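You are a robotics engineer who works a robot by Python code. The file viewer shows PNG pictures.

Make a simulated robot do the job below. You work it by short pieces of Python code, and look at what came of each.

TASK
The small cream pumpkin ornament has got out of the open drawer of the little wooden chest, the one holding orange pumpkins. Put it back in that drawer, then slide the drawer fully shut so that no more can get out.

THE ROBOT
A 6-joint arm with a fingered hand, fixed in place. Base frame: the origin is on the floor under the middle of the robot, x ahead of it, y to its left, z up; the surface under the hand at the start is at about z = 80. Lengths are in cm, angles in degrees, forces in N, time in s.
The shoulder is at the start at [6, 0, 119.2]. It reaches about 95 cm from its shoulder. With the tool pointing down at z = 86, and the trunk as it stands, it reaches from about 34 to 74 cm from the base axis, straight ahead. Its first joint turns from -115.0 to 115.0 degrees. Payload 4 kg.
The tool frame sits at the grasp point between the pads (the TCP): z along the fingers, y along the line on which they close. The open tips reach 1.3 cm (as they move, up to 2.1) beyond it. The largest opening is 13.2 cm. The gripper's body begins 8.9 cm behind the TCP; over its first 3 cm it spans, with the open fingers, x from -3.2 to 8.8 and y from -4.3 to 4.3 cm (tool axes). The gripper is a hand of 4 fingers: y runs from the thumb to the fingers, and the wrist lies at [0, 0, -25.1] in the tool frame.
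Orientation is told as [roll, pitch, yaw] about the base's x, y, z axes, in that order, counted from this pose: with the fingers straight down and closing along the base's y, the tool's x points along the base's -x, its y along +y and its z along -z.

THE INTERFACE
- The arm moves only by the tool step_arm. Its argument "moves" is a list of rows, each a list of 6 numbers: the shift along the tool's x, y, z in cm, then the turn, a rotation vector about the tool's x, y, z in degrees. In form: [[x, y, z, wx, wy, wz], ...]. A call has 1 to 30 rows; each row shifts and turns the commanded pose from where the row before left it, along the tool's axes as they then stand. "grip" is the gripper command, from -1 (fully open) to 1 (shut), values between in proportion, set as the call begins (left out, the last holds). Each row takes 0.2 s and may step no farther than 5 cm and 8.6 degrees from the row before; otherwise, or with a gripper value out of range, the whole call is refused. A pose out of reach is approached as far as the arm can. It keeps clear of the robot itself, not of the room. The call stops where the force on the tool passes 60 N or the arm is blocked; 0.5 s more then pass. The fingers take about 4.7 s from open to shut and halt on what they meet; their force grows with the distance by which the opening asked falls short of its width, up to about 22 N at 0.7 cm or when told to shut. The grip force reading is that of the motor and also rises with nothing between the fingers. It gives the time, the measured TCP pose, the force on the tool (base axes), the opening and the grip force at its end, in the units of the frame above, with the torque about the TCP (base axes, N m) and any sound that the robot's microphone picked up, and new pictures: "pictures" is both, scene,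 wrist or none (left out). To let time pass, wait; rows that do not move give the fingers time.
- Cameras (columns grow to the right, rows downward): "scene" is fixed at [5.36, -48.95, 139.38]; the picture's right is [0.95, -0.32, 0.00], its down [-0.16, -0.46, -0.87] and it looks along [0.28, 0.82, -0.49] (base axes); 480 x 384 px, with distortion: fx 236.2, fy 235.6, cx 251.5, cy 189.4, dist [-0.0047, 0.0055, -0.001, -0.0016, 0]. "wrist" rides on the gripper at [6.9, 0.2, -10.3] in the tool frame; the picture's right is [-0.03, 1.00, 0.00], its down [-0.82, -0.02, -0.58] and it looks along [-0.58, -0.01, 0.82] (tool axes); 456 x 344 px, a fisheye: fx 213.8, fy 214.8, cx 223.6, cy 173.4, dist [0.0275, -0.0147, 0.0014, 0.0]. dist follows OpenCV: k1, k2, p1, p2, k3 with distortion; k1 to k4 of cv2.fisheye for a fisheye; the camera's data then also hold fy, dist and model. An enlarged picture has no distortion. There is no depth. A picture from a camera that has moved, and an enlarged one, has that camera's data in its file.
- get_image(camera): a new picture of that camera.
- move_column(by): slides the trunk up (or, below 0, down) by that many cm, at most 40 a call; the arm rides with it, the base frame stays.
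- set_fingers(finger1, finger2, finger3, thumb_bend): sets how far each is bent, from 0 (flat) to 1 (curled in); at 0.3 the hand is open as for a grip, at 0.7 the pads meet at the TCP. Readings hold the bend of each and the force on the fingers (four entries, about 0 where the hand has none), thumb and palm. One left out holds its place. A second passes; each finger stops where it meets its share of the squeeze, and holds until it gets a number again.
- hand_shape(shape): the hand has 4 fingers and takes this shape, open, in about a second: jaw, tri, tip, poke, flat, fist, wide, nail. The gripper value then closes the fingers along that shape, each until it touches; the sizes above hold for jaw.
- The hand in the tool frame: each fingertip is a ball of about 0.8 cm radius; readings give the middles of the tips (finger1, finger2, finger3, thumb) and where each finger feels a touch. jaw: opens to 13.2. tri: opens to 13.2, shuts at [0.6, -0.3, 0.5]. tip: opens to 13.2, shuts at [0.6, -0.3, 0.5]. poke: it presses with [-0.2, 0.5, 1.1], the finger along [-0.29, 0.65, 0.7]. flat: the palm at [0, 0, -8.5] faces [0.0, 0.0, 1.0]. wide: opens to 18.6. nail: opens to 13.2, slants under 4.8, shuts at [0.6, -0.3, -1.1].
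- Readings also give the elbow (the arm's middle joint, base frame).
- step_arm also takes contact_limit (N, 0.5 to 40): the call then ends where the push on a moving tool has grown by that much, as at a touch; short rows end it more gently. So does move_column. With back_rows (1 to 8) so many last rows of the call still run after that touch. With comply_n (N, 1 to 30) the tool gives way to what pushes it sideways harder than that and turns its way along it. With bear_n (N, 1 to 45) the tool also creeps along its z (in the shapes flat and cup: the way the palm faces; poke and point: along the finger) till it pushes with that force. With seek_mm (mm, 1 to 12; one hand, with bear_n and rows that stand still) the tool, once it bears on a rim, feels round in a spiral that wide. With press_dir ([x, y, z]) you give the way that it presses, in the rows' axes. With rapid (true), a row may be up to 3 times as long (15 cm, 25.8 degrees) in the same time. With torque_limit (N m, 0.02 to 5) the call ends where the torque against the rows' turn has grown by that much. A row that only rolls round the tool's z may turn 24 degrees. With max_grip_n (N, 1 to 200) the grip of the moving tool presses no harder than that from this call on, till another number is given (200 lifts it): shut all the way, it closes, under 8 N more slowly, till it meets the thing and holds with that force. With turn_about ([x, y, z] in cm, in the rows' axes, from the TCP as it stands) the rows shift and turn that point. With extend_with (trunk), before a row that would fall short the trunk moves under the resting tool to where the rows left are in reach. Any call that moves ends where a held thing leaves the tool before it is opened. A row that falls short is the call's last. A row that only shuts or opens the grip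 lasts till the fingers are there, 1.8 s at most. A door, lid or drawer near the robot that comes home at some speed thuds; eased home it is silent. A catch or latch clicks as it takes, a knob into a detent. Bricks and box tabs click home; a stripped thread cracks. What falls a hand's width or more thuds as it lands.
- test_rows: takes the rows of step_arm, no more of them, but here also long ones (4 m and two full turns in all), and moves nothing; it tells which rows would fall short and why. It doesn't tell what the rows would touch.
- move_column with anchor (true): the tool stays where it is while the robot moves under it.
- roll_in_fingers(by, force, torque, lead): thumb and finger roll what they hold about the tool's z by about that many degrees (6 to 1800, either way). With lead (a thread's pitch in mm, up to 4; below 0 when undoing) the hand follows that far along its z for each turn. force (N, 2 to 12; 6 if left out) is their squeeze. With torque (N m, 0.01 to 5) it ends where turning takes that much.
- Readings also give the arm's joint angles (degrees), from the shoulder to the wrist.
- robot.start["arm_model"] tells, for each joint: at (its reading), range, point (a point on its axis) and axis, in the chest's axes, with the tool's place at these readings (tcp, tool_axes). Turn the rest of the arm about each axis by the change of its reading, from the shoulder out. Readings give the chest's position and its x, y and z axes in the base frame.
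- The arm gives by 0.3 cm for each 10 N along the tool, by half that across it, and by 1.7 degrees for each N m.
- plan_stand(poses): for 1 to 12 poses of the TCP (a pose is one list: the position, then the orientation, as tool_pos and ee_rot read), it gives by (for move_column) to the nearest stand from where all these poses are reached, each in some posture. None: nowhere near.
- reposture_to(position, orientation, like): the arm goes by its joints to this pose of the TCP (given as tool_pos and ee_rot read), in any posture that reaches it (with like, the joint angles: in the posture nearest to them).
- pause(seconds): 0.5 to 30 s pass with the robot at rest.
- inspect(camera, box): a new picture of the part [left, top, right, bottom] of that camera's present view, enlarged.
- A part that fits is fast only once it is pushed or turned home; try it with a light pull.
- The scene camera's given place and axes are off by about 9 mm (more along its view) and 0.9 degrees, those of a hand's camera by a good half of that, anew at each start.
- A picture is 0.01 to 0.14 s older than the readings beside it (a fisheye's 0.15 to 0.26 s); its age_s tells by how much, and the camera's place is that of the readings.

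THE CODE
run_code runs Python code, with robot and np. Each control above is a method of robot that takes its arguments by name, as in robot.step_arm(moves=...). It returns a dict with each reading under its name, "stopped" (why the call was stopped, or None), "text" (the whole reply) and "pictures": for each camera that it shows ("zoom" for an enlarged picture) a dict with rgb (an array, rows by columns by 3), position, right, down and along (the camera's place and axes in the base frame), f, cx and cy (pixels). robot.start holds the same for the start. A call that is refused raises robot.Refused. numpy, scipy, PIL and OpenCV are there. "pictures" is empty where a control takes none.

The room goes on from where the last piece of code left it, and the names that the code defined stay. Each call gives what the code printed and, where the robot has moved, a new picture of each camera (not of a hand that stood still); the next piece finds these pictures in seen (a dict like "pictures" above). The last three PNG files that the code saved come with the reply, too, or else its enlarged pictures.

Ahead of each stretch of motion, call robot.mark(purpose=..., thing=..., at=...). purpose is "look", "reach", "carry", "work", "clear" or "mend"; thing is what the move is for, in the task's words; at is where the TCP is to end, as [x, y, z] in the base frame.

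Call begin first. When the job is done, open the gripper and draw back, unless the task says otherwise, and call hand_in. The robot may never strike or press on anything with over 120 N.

Request:
begin()

```text
The code runs in /workdir/runs/start0.
t: 0.0
tool_pos: [55.04, -9.26, 109.1]
ee_rot: [0.1, 0.0, 0.0]
contact_force: [-0.4, -0.7, -0.4]
ft_torque: [-0.02, -0.01, -0.02]
gripper_width: 13.19
grip_force: 0.2
shape: jaw
bend: [0.3, 0.3, 0.3, 0.3]
finger forces: [0.0, 0.0, 0.1, 0.0, 0.0, 0.0]
fingertips: [[1.82, 7.44, 0.5], [-1.83, 7.42, 0.47], [-1.76, -7.42, 0.45], [1.75, -7.39, 0.47]]
joint angles: [10.6, 32.5, 0.0, 96.2, 0.0, 51.3, -100.6]
elbow: [29.49, -4.16, 150.21]
trunk travel left (down, up): [-89.9, 9.1]
chest position: [0.03, 0.07, 119.23]
chest axes: [[1.0, 0.0, 0.0], [0.0, 1.0, 0.0], [0.0, 0.0, 1.0]]
at 0 s; pictures: scene, wrist
```

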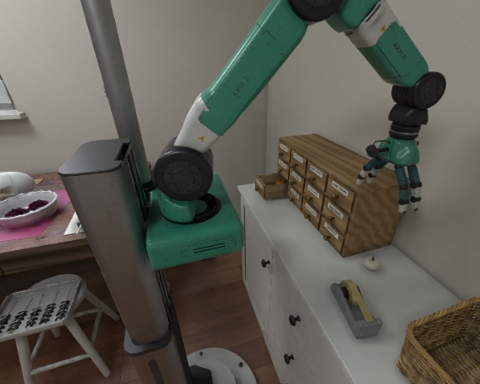

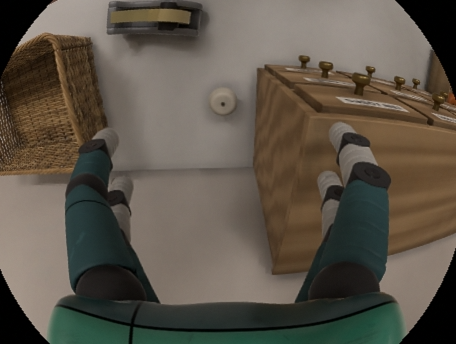

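```python
print(robot.start.keys())
print(robot.start['arm_model'])
for k,v in robot.start['pictures'].items():
    print(k,{a:b for a,b in v.items() if a!='rgb'})
from PIL import Image
z1=robot.inspect(camera='scene',box=[240,120,400,248])
z2=robot.inspect(camera='scene',box=[245,155,315,211])
z3=robot.inspect(camera='scene',box=[337,235,407,291])
for i,z in enumerate([z1,z2,z3]):
    p=z['pictures']['zoom']; print({a:b for a,b in p.items() if a!='rgb'},p['rgb'].shape)
```

```text
dict_keys(['stopped', 'text', 't', 'tool_pos', 'ee_rot', 'contact_force', 'ft_torque', 'gripper_width', 'grip_force', 'shape', 'bend', 'finger forces', 'fingertips', 'joint angles', 'elbow', 'trunk travel left (down, up)', 'chest position', 'chest axes', 'pictures', 'arm_model'])
{'at': [10.61, 32.53, 0.0, 96.17, -0.01, 51.3, -100.6], 'range': [[-112.0, 112.0], [-18.0, 155.0], [0.0, 0.0], [2.0, 147.0], [-164.0, 164.0], [-115.0, 115.0], [-172.0, 172.0]], 'point': [[6.0, 0.0, -10.0], [6.0, 0.0, 0.0], [12.18, -1.16, 9.86], [29.7, -4.44, 30.86], [39.36, -6.25, 27.76], [55.01, -9.18, 15.0], [55.01, -9.18, 8.0]], 'axis': [[0.0, 0.0, -1.0], [0.1841, 0.9829, 0.0], [0.0, 0.0, 0.0], [0.1841, 0.9829, 0.0], [0.7671, -0.1437, -0.6252], [0.1841, 0.9829, -0.0001], [-0.0001, -0.0001, -1.0]], 'slides': [False, False, False, False, False, False, False], 'tcp': [55.01, -9.18, -10.13], 'tool_axes': [[-1.0, 0.0001, 0.0001], [0.0001, 1.0, -0.0001], [-0.0001, -0.0001, -1.0]]}
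scene {'position': array([  5.36, -48.95, 139.38]), 'right': array([ 0.9459, -0.3244,  0.    ]), 'down': array([-0.1588, -0.463 , -0.872 ]), 'along': array([ 0.2829,  0.8249, -0.4894]), 'f': 236.2, 'cx': 251.5, 'cy': 189.4, 'fy': 235.6, 'dist': array([-0.0047,  0.0055, -0.001 , -0.0016,  0.    ]), 'model': 'radial', 'age_s': 0.041}
wrist {'position': array([ 48.18,  -9.1 , 119.41]), 'right': array([2.580e-02, 9.997e-01, 3.000e-04]), 'down': array([ 0.8165, -0.0213,  0.577 ]), 'along': array([ 0.5768, -0.0146, -0.8167]), 'f': 213.8, 'cx': 223.6, 'cy': 173.4, 'fy': 214.8, 'dist': array([ 0.0275, -0.0147,  0.0014,  0.    ]), 'model': 'fisheye', 'age_s': 0.196}
{'position': array([  5.36, -48.95, 139.38]), 'right': array([ 0.9459, -0.3244,  0.    ]), 'down': array([-0.1588, -0.463 , -0.872 ]), 'along': array([ 0.2829,  0.8249, -0.4894]), 'f': 705.0, 'cx': 34.3, 'cy': 207.7, 'age_s': 0.041} (384, 480, 3)
{'position': array([  5.36, -48.95, 139.38]), 'right': array([ 0.9459, -0.3244,  0.    ]), 'down': array([-0.1588, -0.463 , -0.872 ]), 'along': array([ 0.2829,  0.8249, -0.4894]), 'f': 1613.8, 'cx': 44.8, 'cy': 235.7, 'age_s': 0.041} (384, 480, 3)
{'position': array([  5.36, -48.95, 139.38]), 'right': array([ 0.9459, -0.3244,  0.    ]), 'down': array([-0.1588, -0.463 , -0.872 ]), 'along': array([ 0.2829,  0.8249, -0.4894]), 'f': 1604.3, 'cx': -582.5, 'cy': -311.6, 'age_s': 0.041} (384, 480, 3)
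at 0 s; pictures: 002_zoom.png, 003_zoom.png, 004_zoom.png
```

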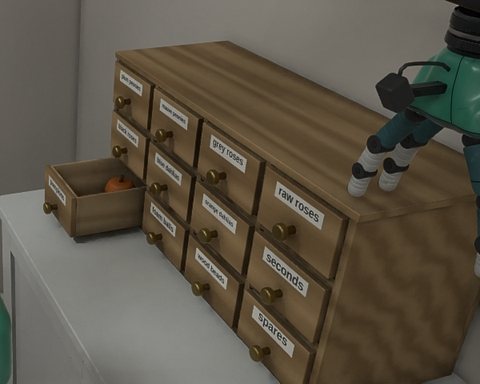

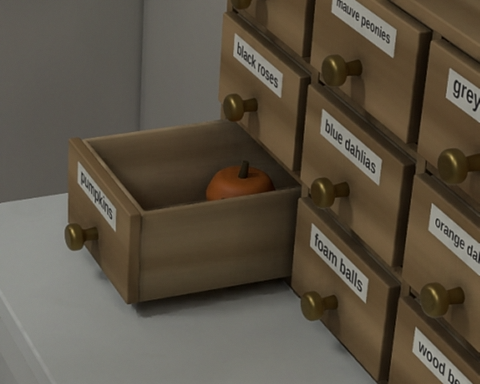

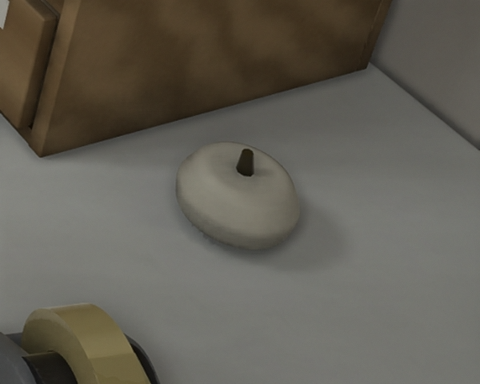

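```python
w1=robot.inspect(camera='wrist',box=[180,60,290,143])
w2=robot.inspect(camera='wrist',box=[340,20,456,140])
w3=robot.inspect(camera='wrist',box=[230,30,456,290])
for i,z in enumerate([w1,w2,w3]):
    p=z['pictures']['zoom']; print({a:b for a,b in p.items() if a!='rgb'},p['rgb'].shape)
```

```text
{'position': array([ 48.18,  -9.1 , 119.41]), 'right': array([2.580e-02, 9.997e-01, 3.000e-04]), 'down': array([ 0.8165, -0.0213,  0.577 ]), 'along': array([ 0.5768, -0.0146, -0.8167]), 'f': 786.9, 'cx': 178.5, 'cy': 519.8, 'age_s': 0.196} (456, 456, 3)
{'position': array([ 48.18,  -9.1 , 119.41]), 'right': array([2.580e-02, 9.997e-01, 3.000e-04]), 'down': array([ 0.8165, -0.0213,  0.577 ]), 'along': array([ 0.5768, -0.0146, -0.8167]), 'f': 231.3, 'cx': -40.1, 'cy': 495.8, 'age_s': 0.196} (456, 456, 3)
{'position': array([ 48.18,  -9.1 , 119.41]), 'right': array([2.580e-02, 9.997e-01, 3.000e-04]), 'down': array([ 0.8165, -0.0213,  0.577 ]), 'along': array([ 0.5768, -0.0146, -0.8167]), 'f': 106.3, 'cx': 227.8, 'cy': 227.8, 'age_s': 0.196} (456, 456, 3)
at 0 s; pictures: 005_zoom.png, 006_zoom.png, 007_zoom.png
```

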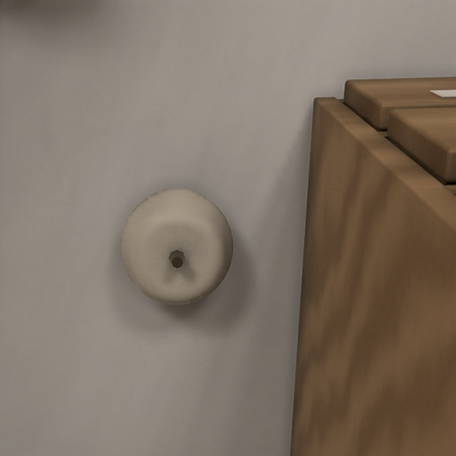

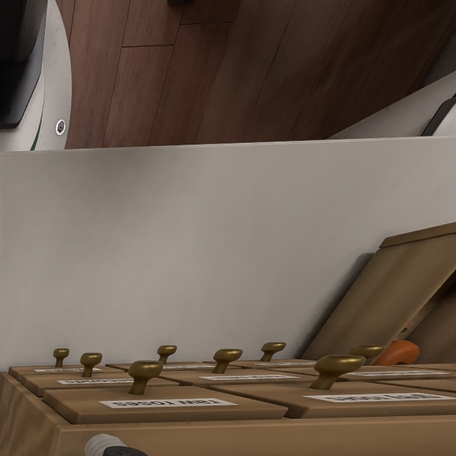

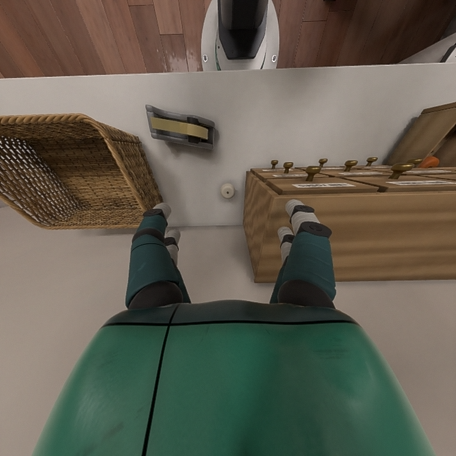

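```python
import cv2
np.set_printoptions(precision=2,suppress=True)
def ray(p,u,v):
    f=p['f'];fy=p.get('fy',f)
    K=np.array([[f,0,p['cx']],[0,fy,p['cy']],[0,0,1.]])
    pt=np.array([[[u,v]]],float)
    if p.get('model')=='fisheye': x,y=cv2.fisheye.undistortPoints(pt,K,np.array(p['dist'],float))[0,0]
    elif 'dist' in p: x,y=cv2.undistortPoints(pt,K,np.array(p['dist'],float))[0,0]
    else: x,y=(u-p['cx'])/f,(v-p['cy'])/fy
    d=np.array(p['right'])*x+np.array(p['down'])*y+np.array(p['along'])
    return np.array(p['position'],float),d/np.linalg.norm(d)
def onplane(p,u,v,val,ax=2):
    o,d=ray(p,u,v); return o+d*(val-o[ax])/d[ax]
def tri(*obs):
    A=np.zeros((3,3));b=np.zeros(3);rs=[ray(*o) for o in obs]
    for o,d in rs:
        M=np.eye(3)-np.outer(d,d);A+=M;b+=M@o
    X=np.linalg.solve(A,b)
    return X,[round(float(np.linalg.norm(np.cross(X-o,d))),2) for o,d in rs]
def proj(p,X):
    X=np.atleast_2d(np.array(X,float))-np.array(p['position'])
    c=np.stack([X@p['right'],X@p['down'],X@p['along']],1)
    f=p['f'];fy=p.get('fy',f)
    K=np.array([[f,0,p['cx']],[0,fy,p['cy']],[0,0,1.]])
    if p.get('model')=='fisheye': return cv2.fisheye.projectPoints(c[None],np.zeros(3),np.zeros(3),K,np.array(p['dist'],float))[0][0]
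    return cv2.projectPoints(c,np.zeros(3),np.zeros(3),K,np.array(p.get('dist',np.zeros(5)),float))[0][:,0]
Z1,Z2,Z3=[z['pictures']['zoom'] for z in (z1,z2,z3)]
W1,W2,W3=[z['pictures']['zoom'] for z in (w1,w2,w3)]
S0=robot.start['pictures']['scene'];W0=robot.start['pictures']['wrist']
print('stem tip',tri((Z3,248,151),(W1,177,262)))
print('stem base',tri((Z3,245,171),(W1,177,258)))
print('pump centre',tri((Z3,238,196),(W1,177,246)))
print('chest corner bottom',tri((Z3,41,156),(W1,314,98)))
print('chest corner top',tri((Z1,359,222),(W0,309,117)),tri((Z1,359,222),(W2,60,430)))
print('chest back bottom',tri((Z3,368,66),(W0,253,167)))
print('knob raw',tri((Z1,280,231),(W2,146,367)))
print('knob grey',tri((Z1,212,177),(W2,340,362)))
print('knob seconds',tri((Z1,268,296),(W2,91,357)))
print('knob spares',tri((Z1,256,354),(W2,61,352)))
print('knob foam',tri((Z1,151,238),(W2,273,346)))
print('drawer front bottom near',tri((Z2,131,304),(W2,386,238)))
for n,uv in dict(fb=(131,304),back=(292,280)).items(): print(n,onplane(Z2,*uv,80.8))
print(onplane(Z3,41,156,80),onplane(W1,314,98,80))
```

```text
stem tip (array([59.33, -9.67, 84.04]), [0.35, 0.35])
stem base (array([59.56, -9.68, 82.69]), [0.35, 0.35])
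pump centre (array([59.51, -9.72, 81.14]), [0.42, 0.42])
chest corner bottom (array([53.5 , -3.47, 79.82]), [0.41, 0.41])
chest corner top (array([ 53.76,  -3.24, 104.9 ]), [0.48, 0.48]) (array([ 53.74,  -3.23, 104.91]), [0.5, 0.5])
chest back bottom (array([75.52, -3.14, 78.7 ]), [0.21, 0.21])
knob raw (array([ 50.7 ,   3.6 , 100.73]), [0.43, 0.43])
knob grey (array([ 50.55,  16.61, 100.99]), [0.33, 0.33])
knob seconds (array([50.82,  3.72, 92.07]), [0.49, 0.49])
knob spares (array([50.9 ,  3.86, 83.39]), [0.45, 0.45])
knob foam (array([50.7 , 30.21, 84.32]), [0.39, 0.39])
drawer front bottom near (array([41.02, 37.48, 82.15]), [0.42, 0.42])
fb [41.72 38.76 80.8 ]
back [53.68 38.06 80.8 ]
[53.61 -3.92 80.  ] [53.21 -3.19 80.  ]
at 0 s; pictures: none, as the robot has not moved
```

```python
z4=robot.inspect(camera='scene',box=[320,60,480,220]);Z4=z4['pictures']['zoom']
im=Z4['rgb'].copy()
im=cv2.resize(im,None,fx=2,fy=2,interpolation=cv2.INTER_CUBIC)
tcp=np.array(robot.start['tool_pos'])
def circ(c,r,n=60):
    t=np.linspace(0,2*np.pi,n);return np.array(c)+np.stack([r*np.cos(t),r*np.sin(t),0*t],1)
for h,r in [(13.8,4),(18,4),(21,4)]:
    q=proj(Z4,circ(tcp+[0,0,h],r))*2
    cv2.polylines(im,[q.astype(np.int32)],True,(255,255,0),1)
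ax=np.array([0.1841,0.9829,0])
for s in [-6,-5,-4,0,4,5,6]:
    q=proj(Z4,tcp+[0,0,25.1]+s*ax)[0]*2; cv2.circle(im,tuple(q.astype(int)),3,(255,0,0),-1)
for t in robot.start['fingertips']:
    q=proj(Z4,tcp+np.array(t)*[-1,1,-1])[0]*2; cv2.circle(im,tuple(q.astype(int)),3,(255,0,0),-1)
Image.fromarray(im).save('a.png')
for zt in (87.5,88,88.5):
    print(zt,[ (n,onplane(Z2,*uv,zt)) for n,uv in dict(fn=(131,213),ff=(68,141),inner_fn=(143,209),inner_ff=(88,140),side_n_back=(299,189),side_f_back=(222,121)).items()])
print('knob',onplane(Z2,74,237,84.5))
print('orange stem',onplane(Z2,245,162,85.5),onplane(Z2,245,162,86.5))
print('top far corner',onplane(Z1,116,53,104.9),onplane(Z1,229,41,104.9))
```

```text
87.5 [('fn', array([41.86, 39.57, 87.5 ])), ('ff', array([41.56, 51.37, 87.5 ])), ('inner_fn', array([42.83, 39.83, 87.5 ])), ('inner_ff', array([43.01, 51.05, 87.5 ])), ('side_n_back', array([54.15, 39.04, 87.5 ])), ('side_f_back', array([53.67, 50.85, 87.5 ]))]
88 [('fn', array([41.51, 38.71, 88.  ])), ('ff', array([41.22, 50.4 , 88.  ])), ('inner_fn', array([42.47, 38.98, 88.  ])), ('inner_ff', array([42.65, 50.09, 88.  ])), ('side_n_back', array([53.68, 38.19, 88.  ])), ('side_f_back', array([53.21, 49.88, 88.  ]))]
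88.5 [('fn', array([41.15, 37.86, 88.5 ])), ('ff', array([40.87, 49.44, 88.5 ])), ('inner_fn', array([42.11, 38.12, 88.5 ])), ('inner_ff', array([42.28, 49.12, 88.5 ])), ('side_n_back', array([53.21, 37.34, 88.5 ])), ('side_f_back', array([52.74, 48.92, 88.5 ]))]
knob [38.94 42.72 84.5 ]
orange stem [54.2  47.62 85.5 ] [53.29 45.83 86.5 ]
top far corner [ 54.8   53.88 104.9 ] [ 76.18  53.9  104.9 ]
at 0 s; pictures: a.png
```

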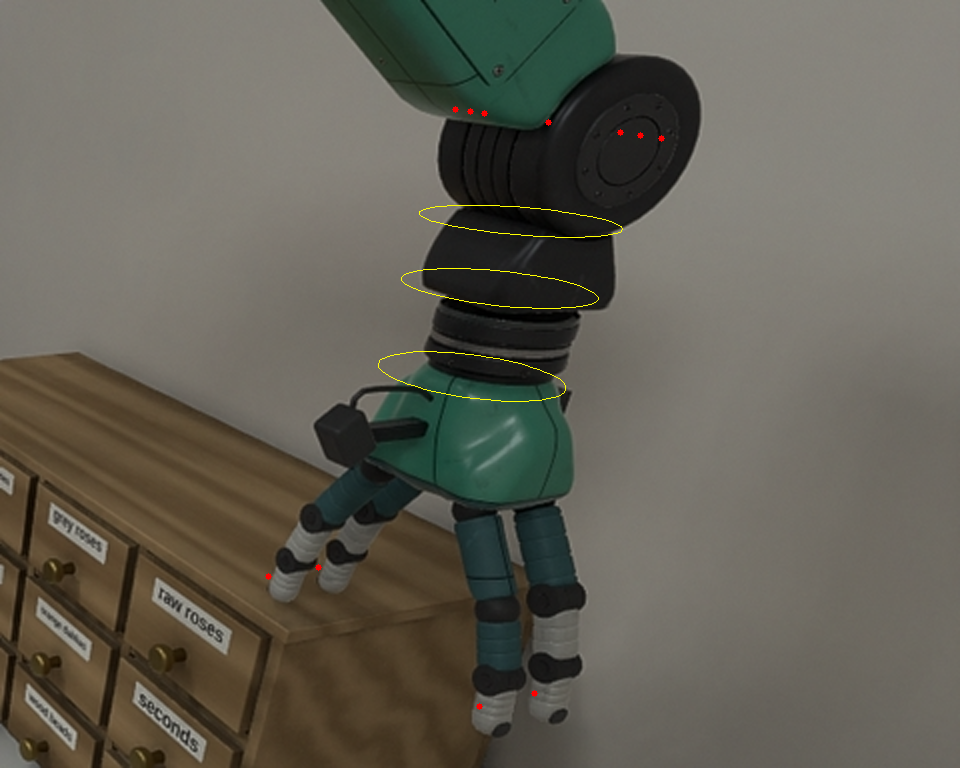

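```python
from scipy.spatial.transform import Rotation as Ro, Slerp
from scipy.optimize import least_squares
R0=np.diag([-1.,1,-1])
def Rof(e): return Ro.from_euler('xyz',e,degrees=True).as_matrix()@R0
def eof(R): return Ro.from_matrix(R@R0.T).as_euler('xyz',degrees=True)
AM=robot.start['arm_model'];CH=np.array(robot.start['chest position'])
def fk(q):
    R=np.eye(3);t=np.zeros(3)
    for i in range(7):
        a=np.array(AM['axis'][i])
        if np.linalg.norm(a)<.5: continue
        Ri=Ro.from_rotvec(a/np.linalg.norm(a)*np.radians(q[i]-AM['at'][i])).as_matrix();p=np.array(AM['point'][i])
        t=t+R@(p-Ri@p);R=R@Ri
    return R@np.array(AM['tcp'])+t+CH,R@np.array(AM['tool_axes']).T
def ik(p,R,q0):
    def f(q):
        a,b=fk(q);return np.r_[a-p,30*Ro.from_matrix(b@R.T).as_rotvec(),q[2]]
    return least_squares(f,q0).x
def rows_from(p,R,poses):
    rows=[]
    for p2,R2 in poses:
        rows.append([float(v) for v in np.r_[R.T@(p2-p),Ro.from_matrix(R.T@R2).as_rotvec(degrees=True)]]);p,R=p2,R2
    return rows
for yaw in (55,60,65,70,75):
    R=Rof([0,-8,yaw]);print(yaw,R[:,2],ik(np.array([59.4,-9.7,82.7]),R,AM['at']),ik(np.array([59.4,-9.7,82.7])-18*R[:,2],R,AM['at']))
print(ik(np.array([46.5,43.5,84]),Rof([0,-8,0]),AM['at']),ik(np.array([36,43.5,85]),Rof([0,-30,0]),AM['at']))
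print('wall base',onplane(W0,200,169,80),onplane(W0,150,170,80), 'chest side bottom',onplane(W1,291,450,80),onplane(W1,314,98,80))
print('pumpkin',onplane(W1,177.5,246,81.5),onplane(W1,122,246,81.5),onplane(W1,233,246,81.5))
print('tape',onplane(W0,200,38,82),onplane(W0,110,33,82),'basket',onplane(W0,100,100,80),onplane(W0,70,100,93))
```

```text
55 [ 0.08  0.11 -0.99] [  13.83   63.81   -0.     90.72   18.84   23.69 -175.99] [  16.4    42.83    0.     95.31   11.87   39.89 -170.39]
60 [ 0.07  0.12 -0.99] [  13.93   64.05   -0.     89.97   18.52   24.9  -180.68] [  16.56   43.4     0.     94.02   11.83   41.31 -175.37]
65 [ 0.06  0.13 -0.99] [  14.01   64.29    0.     89.18   18.08   26.12 -185.24] [  16.66   43.98    0.     92.69   11.7    42.75 -180.23]
70 [ 0.05  0.13 -0.99] [  14.05   64.55    0.     88.37   17.54   27.34 -189.68] [  16.72   44.58    0.     91.32   11.49   44.21 -184.98]
75 [ 0.04  0.13 -0.99] [  14.07   64.81   -0.     87.55   16.92   28.56 -194.03] [  16.73   45.2     0.     89.93   11.21   45.66 -189.63]
[-49.59  66.02   0.    79.91 -12.45  29.44 -29.81] [ -68.16   60.84   -0.    105.07   93.74  -27.72 -119.06]
wall base [ 74.68 -15.04  80.  ] [ 74.61 -26.82  80.  ] chest side bottom [71.25 -3.19 80.  ] [53.21 -3.19 80.  ]
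pumpkin [59.08 -9.42 81.5 ] [ 59.02 -12.04  81.5 ] [59.15 -6.79 81.5 ]
tape [ 47.63 -12.92  82.  ] [ 44.27 -28.79  82.  ] basket [ 56.96 -34.74  80.  ] [ 53.19 -31.66  93.  ]
at 0 s; pictures: none, as the robot has not moved
```

```python
def hand_spheres(w):
    y=w/2+.8;S=[]
    k=3.6+ (y-.8)/6.6*2.9+.15; d=2.4+(y-.8)/6.6*4.8+.15
    for sx in(-1,1):
        for sy in(-1,1):
            S+=[(sx*1.8,sy*y,1.2,.95),(sx*1.8,sy*d,-1.2,1.25),(sx*1.8,sy*k,-4.2,1.35),(sx*2,sy*3.1,-9.5,1.4)]
    S+=[(0,0,-15,3.4),(0,0,-19,4.3),(7.2,0,-10.6,2.0),(0,0,-25.1,5.8)]
    return np.array(S)
def boxd(P,lo,hi): return np.linalg.norm(np.maximum(np.maximum(np.array(lo)-P,P-np.array(hi)),0),axis=1)
BOX={'chest':([52.6,-3.3,80],[75,52,105]),'knobs':([50.3,2.5,83],[53,45,102.2]),'tape':([40,-30,80],[49,-12,88]),'basket':([45,-60,80],[75,-30,95])}
def clear(p,R,w):
    S=hand_spheres(w);P=p+S[:,:3]@R.T
    return {k:round(float((boxd(P,*b)-S[:,3]).min()),1) for k,b in BOX.items()}
PC=np.array([59.2,-9.55,81.45])
for e in ([0,-4,60],[0,-5,58],[0,-6,56],[2,-5,60],[0,-3,63]):
    R=Rof(e);p=PC-1.25*R[:,2];print(e,R[:,2],ik(p,R,AM['at']),clear(p,R,6.7))
RG=Rof([1,-5,58.5]);PG=PC-1.25*RG[:,2];print(ik(PG,RG,AM['at']))
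def bez(P,t):
    P=[np.array(x,float) for x in P]
    while len(P)>1: P=[a*(1-t)+b*t for a,b in zip(P[:-1],P[1:])]
    return P[0]
ss=lambda t:(lambda u:u*u*(3-2*u))(min(max(t,0),1))
def slerp(Ra,Rb,t): return Slerp([0,1],Ro.from_matrix([Ra,Rb]))(t).as_matrix()
cp=np.array(robot.start['tool_pos'],float);cR=Rof(robot.start['ee_rot'])
PRE=PG-7.5*RG[:,2]+[0,-0.8,0]
N=16;path=[]
for i in range(1,N+1):
    t=i/N
    path.append((bez([cp,cp+[1,-4.5,-1],PRE+[-.5,-2,10],PRE],ss(t)),slerp(cR,RG,ss(t/0.85))))
    w=max(6.7,13.2-2.8*max(0,0.2*i-.3));print(i,path[-1][0],round(w,1),clear(*path[-1],w))
rows=rows_from(cp,cR,path);print(np.abs(rows).max(0));print(robot.test_rows(moves=rows)['text'])
```

```text
[0, -4, 60] [ 0.03  0.06 -1.  ] [  12.12   64.03   -0.     89.39    8.84   25.61 -170.06] {'chest': 1.1, 'knobs': 7.2, 'tape': 4.2, 'basket': 11.5}
[0, -5, 58] [ 0.05  0.07 -1.  ] [  12.56   63.9    -0.     89.94   11.25   24.91 -170.72] {'chest': 1.0, 'knobs': 7.2, 'tape': 4.3, 'basket': 11.5}
[0, -6, 56] [ 0.06  0.09 -0.99] [  12.99   63.76    0.     90.55   13.8    24.15 -171.52] {'chest': 0.9, 'knobs': 7.2, 'tape': 4.3, 'basket': 11.5}
[2, -5, 60] [ 0.01  0.09 -1.  ] [  12.88   64.73   -0.     87.37   11.19   28.8  -172.83] {'chest': 1.2, 'knobs': 7.4, 'tape': 4.2, 'basket': 11.1}
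[0, -3, 63] [ 0.02  0.05 -1.  ] [  11.67   64.18   -0.     88.84    6.54   26.33 -170.52] {'chest': 1.2, 'knobs': 7.3, 'tape': 4.1, 'basket': 11.5}
[  12.73   64.28    0.     88.73   11.29   26.76 -171.35]
1 [ 55.07  -9.41 109.06] 13.2 {'chest': 1.9, 'knobs': 6.3, 'tape': 19.4, 'basket': 17.4}
2 [ 55.18  -9.81 108.93] 12.9 {'chest': 1.8, 'knobs': 6.6, 'tape': 19.3, 'basket': 17.1}
3 [ 55.35 -10.38 108.65] 12.4 {'chest': 1.6, 'knobs': 7.2, 'tape': 19.2, 'basket': 16.6}
4 [ 55.6  -11.   108.14] 11.8 {'chest': 1.2, 'knobs': 7.7, 'tape': 18.9, 'basket': 16.0}
5 [ 55.92 -11.6  107.35] 11.2 {'chest': 1.1, 'knobs': 7.9, 'tape': 18.4, 'basket': 15.2}
6 [ 56.3  -12.1  106.22] 10.7 {'chest': 1.5, 'knobs': 8.1, 'tape': 17.1, 'basket': 14.3}
7 [ 56.73 -12.44 104.77] 10.1 {'chest': 1.9, 'knobs': 8.4, 'tape': 15.4, 'basket': 13.4}
8 [ 57.17 -12.61 103.01] 9.6 {'chest': 2.2, 'knobs': 8.5, 'tape': 13.6, 'basket': 12.7}
9 [ 57.6  -12.61 101.01] 9.0 {'chest': 2.6, 'knobs': 8.6, 'tape': 11.6, 'basket': 12.2}
10 [ 57.99 -12.46  98.88] 8.4 {'chest': 2.9, 'knobs': 8.9, 'tape': 9.7, 'basket': 12.0}
11 [ 58.32 -12.21  96.73] 7.9 {'chest': 3.1, 'knobs': 9.1, 'tape': 7.9, 'basket': 12.0}
12 [ 58.57 -11.91  94.68] 7.3 {'chest': 3.1, 'knobs': 9.1, 'tape': 6.4, 'basket': 12.4}
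13 [ 58.75 -11.6   92.88] 6.8 {'chest': 3.0, 'knobs': 9.0, 'tape': 5.6, 'basket': 11.8}
14 [ 58.86 -11.33  91.44] 6.7 {'chest': 2.8, 'knobs': 8.8, 'tape': 5.0, 'basket': 11.3}
15 [ 58.91 -11.15  90.5 ] 6.7 {'chest': 2.6, 'knobs': 8.7, 'tape': 4.9, 'basket': 11.0}
16 [ 58.93 -11.08  90.17] 6.7 {'chest': 2.5, 'knobs': 8.6, 'tape': 4.8, 'basket': 11.0}
[0.25 0.66 2.17 0.37 0.44 6.43]
every row is in reach
fingertips at the last pose, as now bent (base frame): [[51.7, -8.7, 89.7], [53.5, -5.6, 90.0], [66.2, -13.3, 89.7], [64.3, -16.4, 89.4]]
at 0 s; pictures: scene, wrist
```

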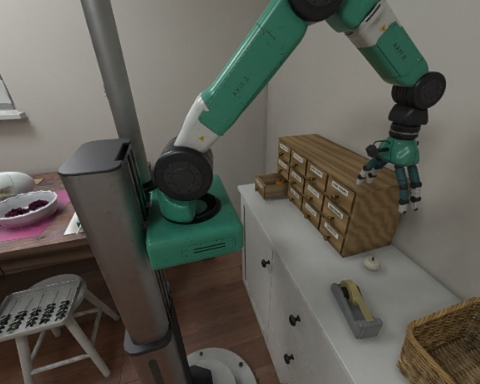

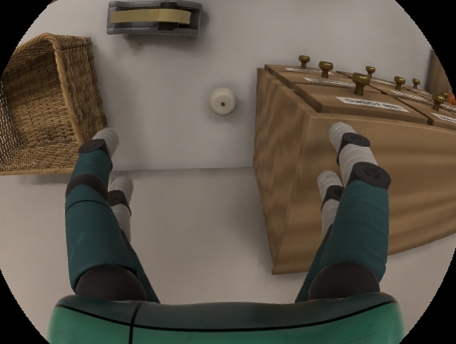

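```python
RG=Rof([0,-3.5,60]);PG=PC-1.25*RG[:,2]
PRE=PG-7*RG[:,2]+[0,-0.8,0]
N=16;path=[]
for i in range(1,N+1):
    t=i/N
    path.append((bez([cp,cp+[1,-5,0.3],PRE+[-.5,-2,12],PRE],ss(t)),slerp(cR,RG,ss(t/0.85))))
print([clear(*path[i-1],max(6.7,13.2-2.8*max(0,0.2*i-.3)))['chest'] for i in range(1,N+1)])
def go(path,**kw):
    global cp,cR
    r=robot.step_arm(moves=rows_from(cp,cR,path),**kw)
    if r['stopped']: cp=np.array(r['tool_pos'],float);cR=Rof(r['ee_rot'])
    else: cp,cR=path[-1]
    print(r['text']);print('aim',path[-1][0],eof(path[-1][1]));return r
robot.mark(purpose='reach',thing='small cream pumpkin ornament',at=[float(v) for v in PG])
r=go(path,grip=0.0)
```

```text
[2.0, 2.0, 1.9, 1.7, 1.7, 1.8, 2.3, 2.3, 2.6, 2.8, 2.9, 2.8, 2.7, 2.4, 2.3, 2.2]
t: 3.7
tool_pos: [58.97, -10.83, 89.61]
ee_rot: [-0.1, -3.6, 59.8]
contact_force: [-0.7, 0.2, -0.7]
ft_torque: [0.01, 0.02, 0.0]
gripper_width: 6.57
grip_force: 0.0
shape: jaw
bend: [0.5, 0.5, 0.5, 0.5]
finger forces: [0.1, 0.1, 0.0, 0.0, 0.1, 0.0]
fingertips: [[1.71, 4.1, 0.48], [-1.81, 4.05, 0.48], [-1.75, -4.08, 0.51], [1.84, -4.1, 0.49]]
joint angles: [13.0, 55.7, 0.0, 92.0, 6.5, 31.3, -168.4]
elbow: [39.48, -7.81, 137.98]
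joints allow a turn about the tool's z of: [340.0, 0.0]
trunk travel left (down, up): [-89.9, 9.1]
chest position: [0.03, 0.06, 119.23]
chest axes: [[1.0, 0.0, 0.0], [0.0, 1.0, 0.0001], [0.0, -0.0001, 1.0]]
aim [ 58.95 -10.79  89.68] [-0.  -3.5 60. ]
at 4 s; pictures: scene, wrist
```

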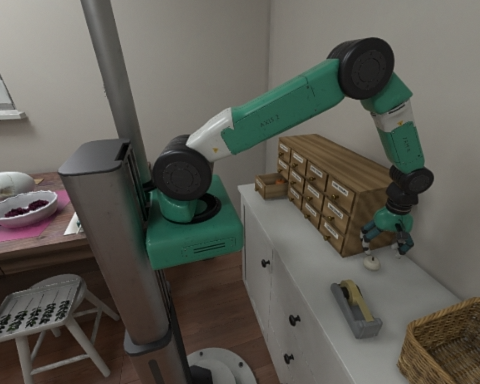

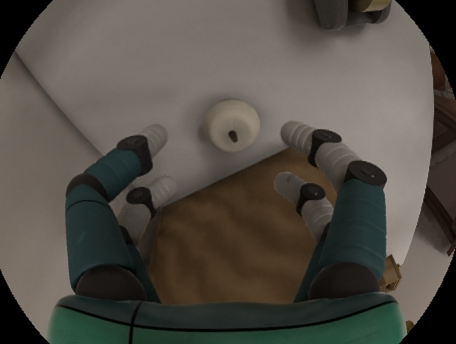

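```python
WA=seen['wrist'];SA=seen['scene'];rA=r
WA1=robot.inspect(camera='wrist',box=[150,70,320,220])['pictures']['zoom']
SA1=robot.inspect(camera='scene',box=[330,170,460,280])['pictures']['zoom']
for p in (WA1,SA1): print({a:b for a,b in p.items() if a!='rgb'},p['rgb'].shape)
def big(p,s=2): return cv2.resize(p['rgb'],None,fx=s,fy=s,interpolation=cv2.INTER_CUBIC)
def dot(im,p,X,s=2,c=(255,0,0)):
    for q in proj(p,X): cv2.circle(im,tuple(int(v) for v in (q+.5)*s),2,c,-1)
Rm=Rof(r['ee_rot']);pm=np.array(r['tool_pos'])
tips=pm+np.array(r['fingertips'])@Rm.T
for n,p in (('a',WA),('b',WA1),('c',SA1)):
    im=big(p);im=np.clip(im*1.4,0,255).astype(np.uint8);dot(im,p,tips);dot(im,p,PC,c=(0,255,0));Image.fromarray(im).save(n+'.png')
```

```text
{'position': array([ 55.08, -17.31,  99.64]), 'right': array([-0.85,  0.52,  0.  ]), 'down': array([0.41, 0.66, 0.63]), 'along': array([ 0.33,  0.53, -0.78]), 'f': 500.6, 'cx': 193.7, 'cy': 308.8, 'age_s': 0.222} (456, 456, 3)
{'position': array([  5.36, -48.95, 139.38]), 'right': array([ 0.95, -0.32,  0.  ]), 'down': array([-0.16, -0.46, -0.87]), 'along': array([ 0.28,  0.82, -0.49]), 'f': 818.5, 'cx': -259.4, 'cy': 67.3, 'age_s': 0.033} (384, 480, 3)
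at 4 s; pictures: a.png, b.png, c.png
```

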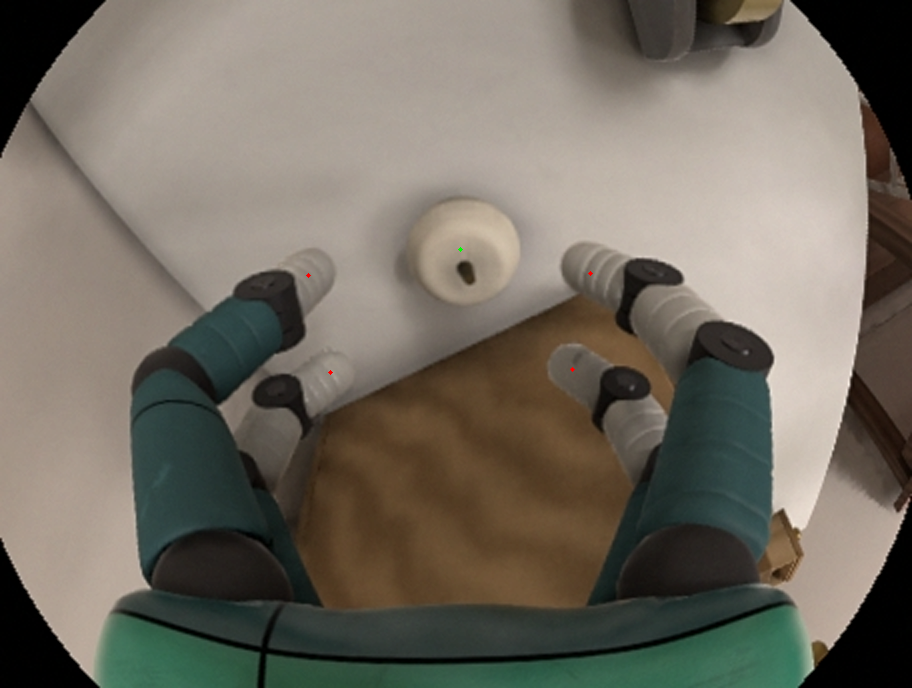

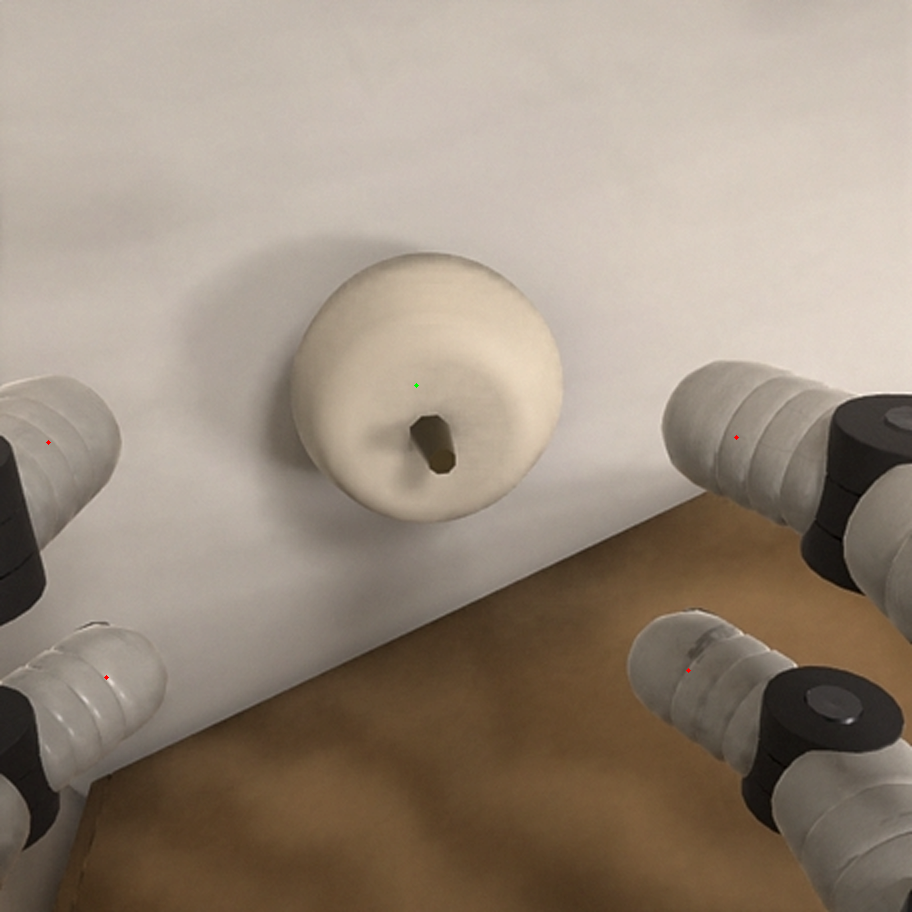

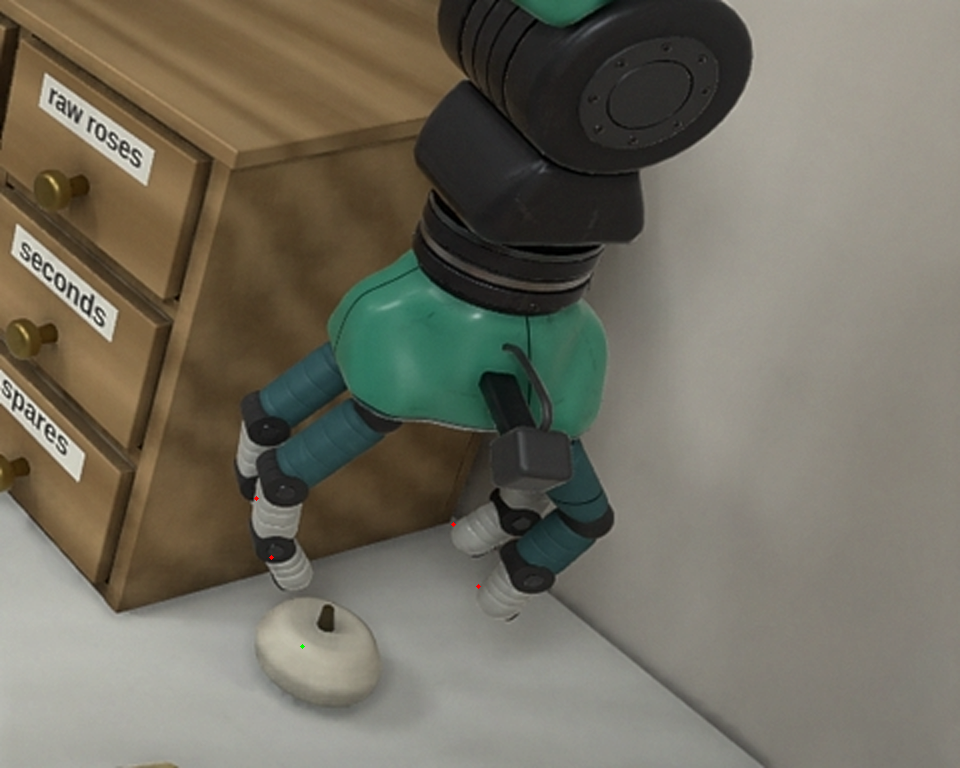

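```python
def toolcam(p,r):
    R=Rof(r['ee_rot']);t=np.array(r['tool_pos']);q=dict(p)
    q['position']=R.T@(p['position']-t)
    for k in('right','down','along'): q[k]=R.T@p[k]
    return q
TW=toolcam(WA,rA);TW1=toolcam(WA1,rA)
h=lambda u,v:(u/2-.25,v/2-.25)
print('f1 distal face',onplane(TW,*h(654,269),2.8,0),'f1 mid face',onplane(TW,*h(738,341),2.9,0),'outer',onplane(TW,*h(773,355),2.8,0))
print('f2 distal face',onplane(TW,*h(625,381),-.8,0),'outer',onplane(TW,*h(650,388),-.9,0))
print('f1 base',onplane(TW,*h(690,575),1.8,0),'thumb mid',onplane(TW,*h(172,388),1.8,0),onplane(TW,*h(131,392),2.3,0))
print('tips',onplane(TW1,*h(722,420),1.8,0),onplane(TW1,*h(678,660),-1.8,0),onplane(TW1,*h(60,432),1.8,0),onplane(TW1,*h(116,675),-1.8,0))
print('open: f1 mid face',onplane(TW,373,173,2.9,0),'distal',onplane(TW,356,138,2.8,0))
print('stem tip',tri((W1,177,262),(WA1,*h(442,461))))
print('stem base',tri((W1,176.5,258),(WA1,*h(429,431))))
print('centre',tri((W1,177.5,246),(WA1,*h(428,388))))
print(onplane(WA1,*h(293,385),81.5),onplane(WA1,*h(563,380),81.5))
for uv in [(700,496),(400,638),(112,775)]: print('chest side',onplane(WA1,*h(*uv),80))
DA=robot.inspect(camera='wrist',box=[365,240,425,300])['pictures']['zoom']
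```

```text
f1 distal face [ 2.8   5.05 -1.52] f1 mid face [ 2.9   5.48 -4.79] outer [ 2.8   6.22 -5.13]
f2 distal face [-0.8   5.06 -1.44] outer [-0.9   5.82 -1.68]
f1 base [ 1.8   3.14 -8.51] thumb mid [ 1.8  -5.93 -4.53] [ 2.3  -6.37 -5.27]
tips [1.8  3.99 0.76] [-1.8   3.96  0.69] [ 1.8  -4.06  0.86] [-1.8  -3.97  0.61]
open: f1 mid face [ 2.9   5.57 -4.97] distal [ 2.8   6.65 -1.82]
stem tip (array([58.86, -9.43, 84.57]), [0.03, 0.03])
stem base (array([59.06, -9.46, 83.35]), [0.03, 0.03])
centre (array([59.04, -9.42, 81.55]), [0.03, 0.03])
[ 61.24 -10.85  81.5 ] [56.69 -8.17 81.5 ]
chest side [55.39 -3.16 80.  ]
chest side [63.44 -3.13 80.  ]
chest side [73.17 -3.08 80.  ]
at 4 s; pictures: 015_zoom.png
```

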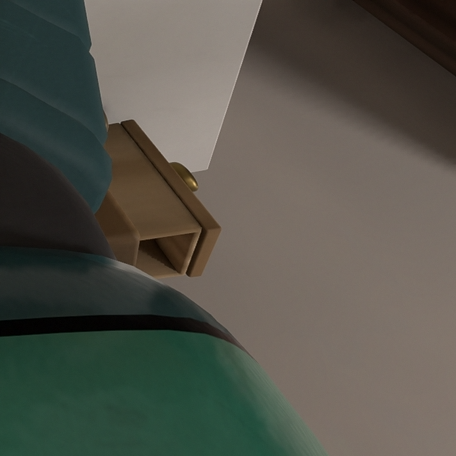

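```python
PC=np.array([59.05,-9.42,81.75])
RG=Rof([0,-3.0,59.5])
PG=PC+[0,-0.1,0.4]-0.55*RG[:,2]
print(ik(PG,RG,r['joint angles']))
N=7;p0=cp.copy();Ra=cR.copy()
path=[(bez([p0,PG+[0,-0.15,3.5],PG],ss(i/N)),slerp(Ra,RG,i/N)) for i in range(1,N+1)]
robot.mark(purpose='reach',thing='small cream pumpkin ornament',at=[float(v) for v in PG])
r=go(path,contact_limit=5)
if not r['stopped']:
    r=go([(cp,cR)]*3,grip=1,max_grip_n=8)
```

```text
[  11.61   63.99    0.     89.43    6.55   25.75 -166.99]
t: 7.1
tool_pos: [58.9, -9.49, 82.77]
ee_rot: [-0.1, -3.0, 59.4]
contact_force: [0.3, -0.3, 0.8]
ft_torque: [0.02, 0.0, 0.01]
gripper_width: 6.57
grip_force: 0.0
shape: jaw
bend: [0.5, 0.5, 0.5, 0.5]
finger forces: [0.1, 0.1, 0.0, 0.1, 0.0, 0.0]
fingertips: [[1.71, 4.1, 0.48], [-1.81, 4.05, 0.48], [-1.75, -4.08, 0.51], [1.84, -4.1, 0.49]]
joint angles: [11.5, 63.9, 0.0, 89.7, 6.6, 25.5, -166.8]
elbow: [41.68, -7.47, 133.03]
joints allow a turn about the tool's z of: [340.0, 0.0]
trunk travel left (down, up): [-89.9, 9.1]
chest position: [0.03, 0.06, 119.23]
chest axes: [[1.0, 0.0, 0.0], [0.0, 1.0, 0.0001], [0.0, -0.0001, 1.0]]
aim [59.04 -9.54 82.7 ] [-0.  -3.  59.5]
t: 9.3
tool_pos: [59.08, -9.49, 82.69]
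ee_rot: [-0.2, -3.0, 59.4]
contact_force: [0.4, -0.2, 2.7]
mean force: [0.06, -0.01, 0.66]
ft_torque: [-0.01, -0.03, 0.02]
gripper_width: 3.42
grip_force: 4.9
shape: jaw
bend: [0.6, 0.59, 0.61, 0.6]
finger forces: [3.4, 3.7, 4.4, 0.0, 4.3, 0.0]
fingertips: [[1.77, 2.31, 0.38], [-1.87, 2.63, 0.51], [-1.82, -2.36, 0.38], [1.87, -2.19, 0.45]]
touch: [[1.57, 1.99, 0.85], [-1.55, 2.24, 0.73], [-1.46, -1.87, 0.7], [1.63, -1.8, 0.75]]
joint angles: [11.5, 63.8, 0.0, 89.8, 6.5, 25.4, -166.7]
elbow: [41.68, -7.47, 133.03]
joints allow a turn about the tool's z of: [340.0, 0.0]
trunk travel left (down, up): [-89.9, 9.1]
chest position: [0.01, 0.07, 119.24]
chest axes: [[1.0, 0.0, 0.0002], [0.0, 1.0, 0.0], [-0.0002, 0.0, 1.0]]
aim [59.04 -9.54 82.7 ] [-0.  -3.  59.5]
at 9 s; pictures: scene, wrist
```

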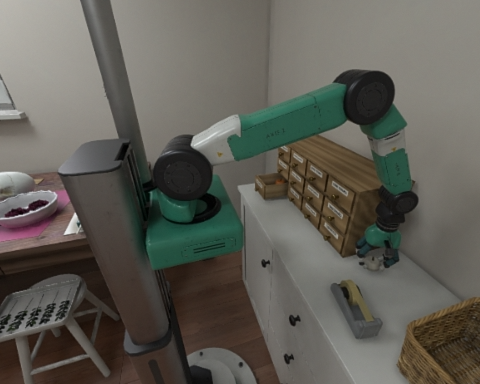

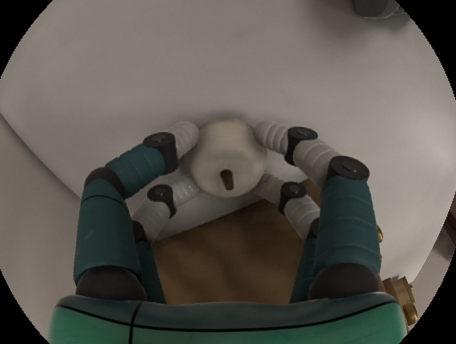

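```python
WB=seen['wrist'];SB=seen['scene'];rB=r
SB1=robot.inspect(camera='scene',box=[340,220,420,284])['pictures']['zoom']
Image.fromarray(np.clip(big(WB)*1.4,0,255).astype(np.uint8)).save('a.png')
Image.fromarray(np.clip(big(SB1)*1.4,0,255).astype(np.uint8)).save('b.png')
# scene camera correction from known points
t0=np.array(robot.start['tool_pos']);Rs=Rof(robot.start['ee_rot'])
pa=np.array(rA['tool_pos']);RA=Rof(rA['ee_rot'])
obs=[(Z4,h(283,589),t0+Rs@[1.8,7.42,.7]),(Z4,h(333,581),t0+Rs@[-1.8,7.42,.7]),(Z4,h(549,706),t0+Rs@[-1.8,-7.42,.7]),(Z4,h(493,718),t0+Rs@[1.8,-7.42,.7]),
(SA1,h(295,573),pa+RA@[1.8,4,.7]),(SA1,h(470,536),pa+RA@[-1.8,-4,.7]),(SA1,h(498,600),pa+RA@[1.8,-4,.7]),
(Z3,(248,151),[58.86,-9.43,84.57]),(Z3,(41,156),[53.21,-3.19,80]),(Z3,(368,66),[73.17,-3.1,80])]
def adj(p,x):
    q=dict(p);D=Ro.from_rotvec(x[3:6],degrees=True).as_matrix();q['position']=p['position']+x[:3]
    for k in('right','down','along'): q[k]=D@p[k]
    return q
prs=[((Z1,280,231),(W2,146,367)),((Z1,212,177),(W2,340,362)),((Z1,256,354),(W2,61,352)),((Z1,151,238),(W2,273,346)),((Z1,359,222),(W2,60,430))]
def res(x):
    o=[]
    for p,uv,X in obs:
        a,d=ray(adj(p,x),*uv);o+=list(np.cross(np.array(X)-a,d)/.15)
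    for a,b in prs:
        o1,d1=ray(adj(a[0],x),*a[1:]);o2,d2=ray(*b);n=np.cross(d1,d2);o.append((o1-o2)@n/np.linalg.norm(n)/.3)
    return np.r_[o,x[:3]/.7,x[3:]/.6]
sol=least_squares(res,np.zeros(6),diff_step=None,x_scale=1);XS=sol.x;print(XS,np.abs(sol.fun).max())
Z2c=adj(Z2,XS);Z1c=adj(Z1,XS)
for a,b in prs: print(tri((adj(a[0],XS),*a[1:]),b))
print('front near bottom',tri((Z2c,128,303),(DA,133,120)),'front near top',tri((Z2c,131,213),(DA,221,228)),'front far top',tri((Z2c,68,141),(DA,200,276)),'knob',tri((Z2c,74,237),(DA,183,177)))
for zt in (87.5,88,88.5):
    print(zt,[ (n,onplane(Z2c,*uv,zt)) for n,uv in dict(fn=(131,213),ff=(68,141),inner_fn=(147,209),inner_ff=(88,140),side_n_back=(299,189),side_f_back=(222,121)).items()])
print('f1 distal face',onplane(TW,303,132,2.8,0),'mid',onplane(TW,351,166,2.9,0))
```

```text
[ 0.2  -0.09  0.5   0.11  0.39  0.72] 1.8037256992581046
(array([ 50.55,   4.25, 100.48]), [0.02, 0.02])
(array([ 50.63,  18.33, 100.21]), [0.02, 0.02])
(array([50.62,  4.36, 83.23]), [0.06, 0.06])
(array([50.7 , 32.39, 83.01]), [0.08, 0.08])
(array([ 53.4 ,  -2.97, 105.12]), [0.07, 0.07])
front near bottom (array([40.57, 40.15, 80.77]), [0.03, 0.03]) front near top (array([40.57, 40.06, 87.83]), [0.07, 0.07]) front far top (array([40.54, 52.74, 87.66]), [0.19, 0.19]) knob (array([38.74, 46.36, 83.09]), [0.05, 0.05])
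87.5 [('fn', array([40.87, 40.76, 87.5 ])), ('ff', array([40.44, 52.7 , 87.5 ])), ('inner_fn', array([42.11, 40.94, 87.5 ])), ('inner_ff', array([41.9 , 52.38, 87.5 ])), ('side_n_back', array([53.19, 40.23, 87.5 ])), ('side_f_back', array([52.59, 52.16, 87.5 ]))]
88 [('fn', array([40.54, 39.9 , 88.  ])), ('ff', array([40.11, 51.73, 88.  ])), ('inner_fn', array([41.76, 40.08, 88.  ])), ('inner_ff', array([41.55, 51.41, 88.  ])), ('side_n_back', array([52.74, 39.38, 88.  ])), ('side_f_back', array([52.14, 51.2 , 88.  ]))]
88.5 [('fn', array([40.2 , 39.04, 88.5 ])), ('ff', array([39.78, 50.76, 88.5 ])), ('inner_fn', array([41.41, 39.22, 88.5 ])), ('inner_ff', array([41.21, 50.44, 88.5 ])), ('side_n_back', array([52.28, 38.53, 88.5 ])), ('side_f_back', array([51.69, 50.23, 88.5 ]))]
f1 distal face [ 2.8   3.83 -1.33] mid [ 2.9   4.79 -4.49]
at 9 s; pictures: a.png, b.png
```

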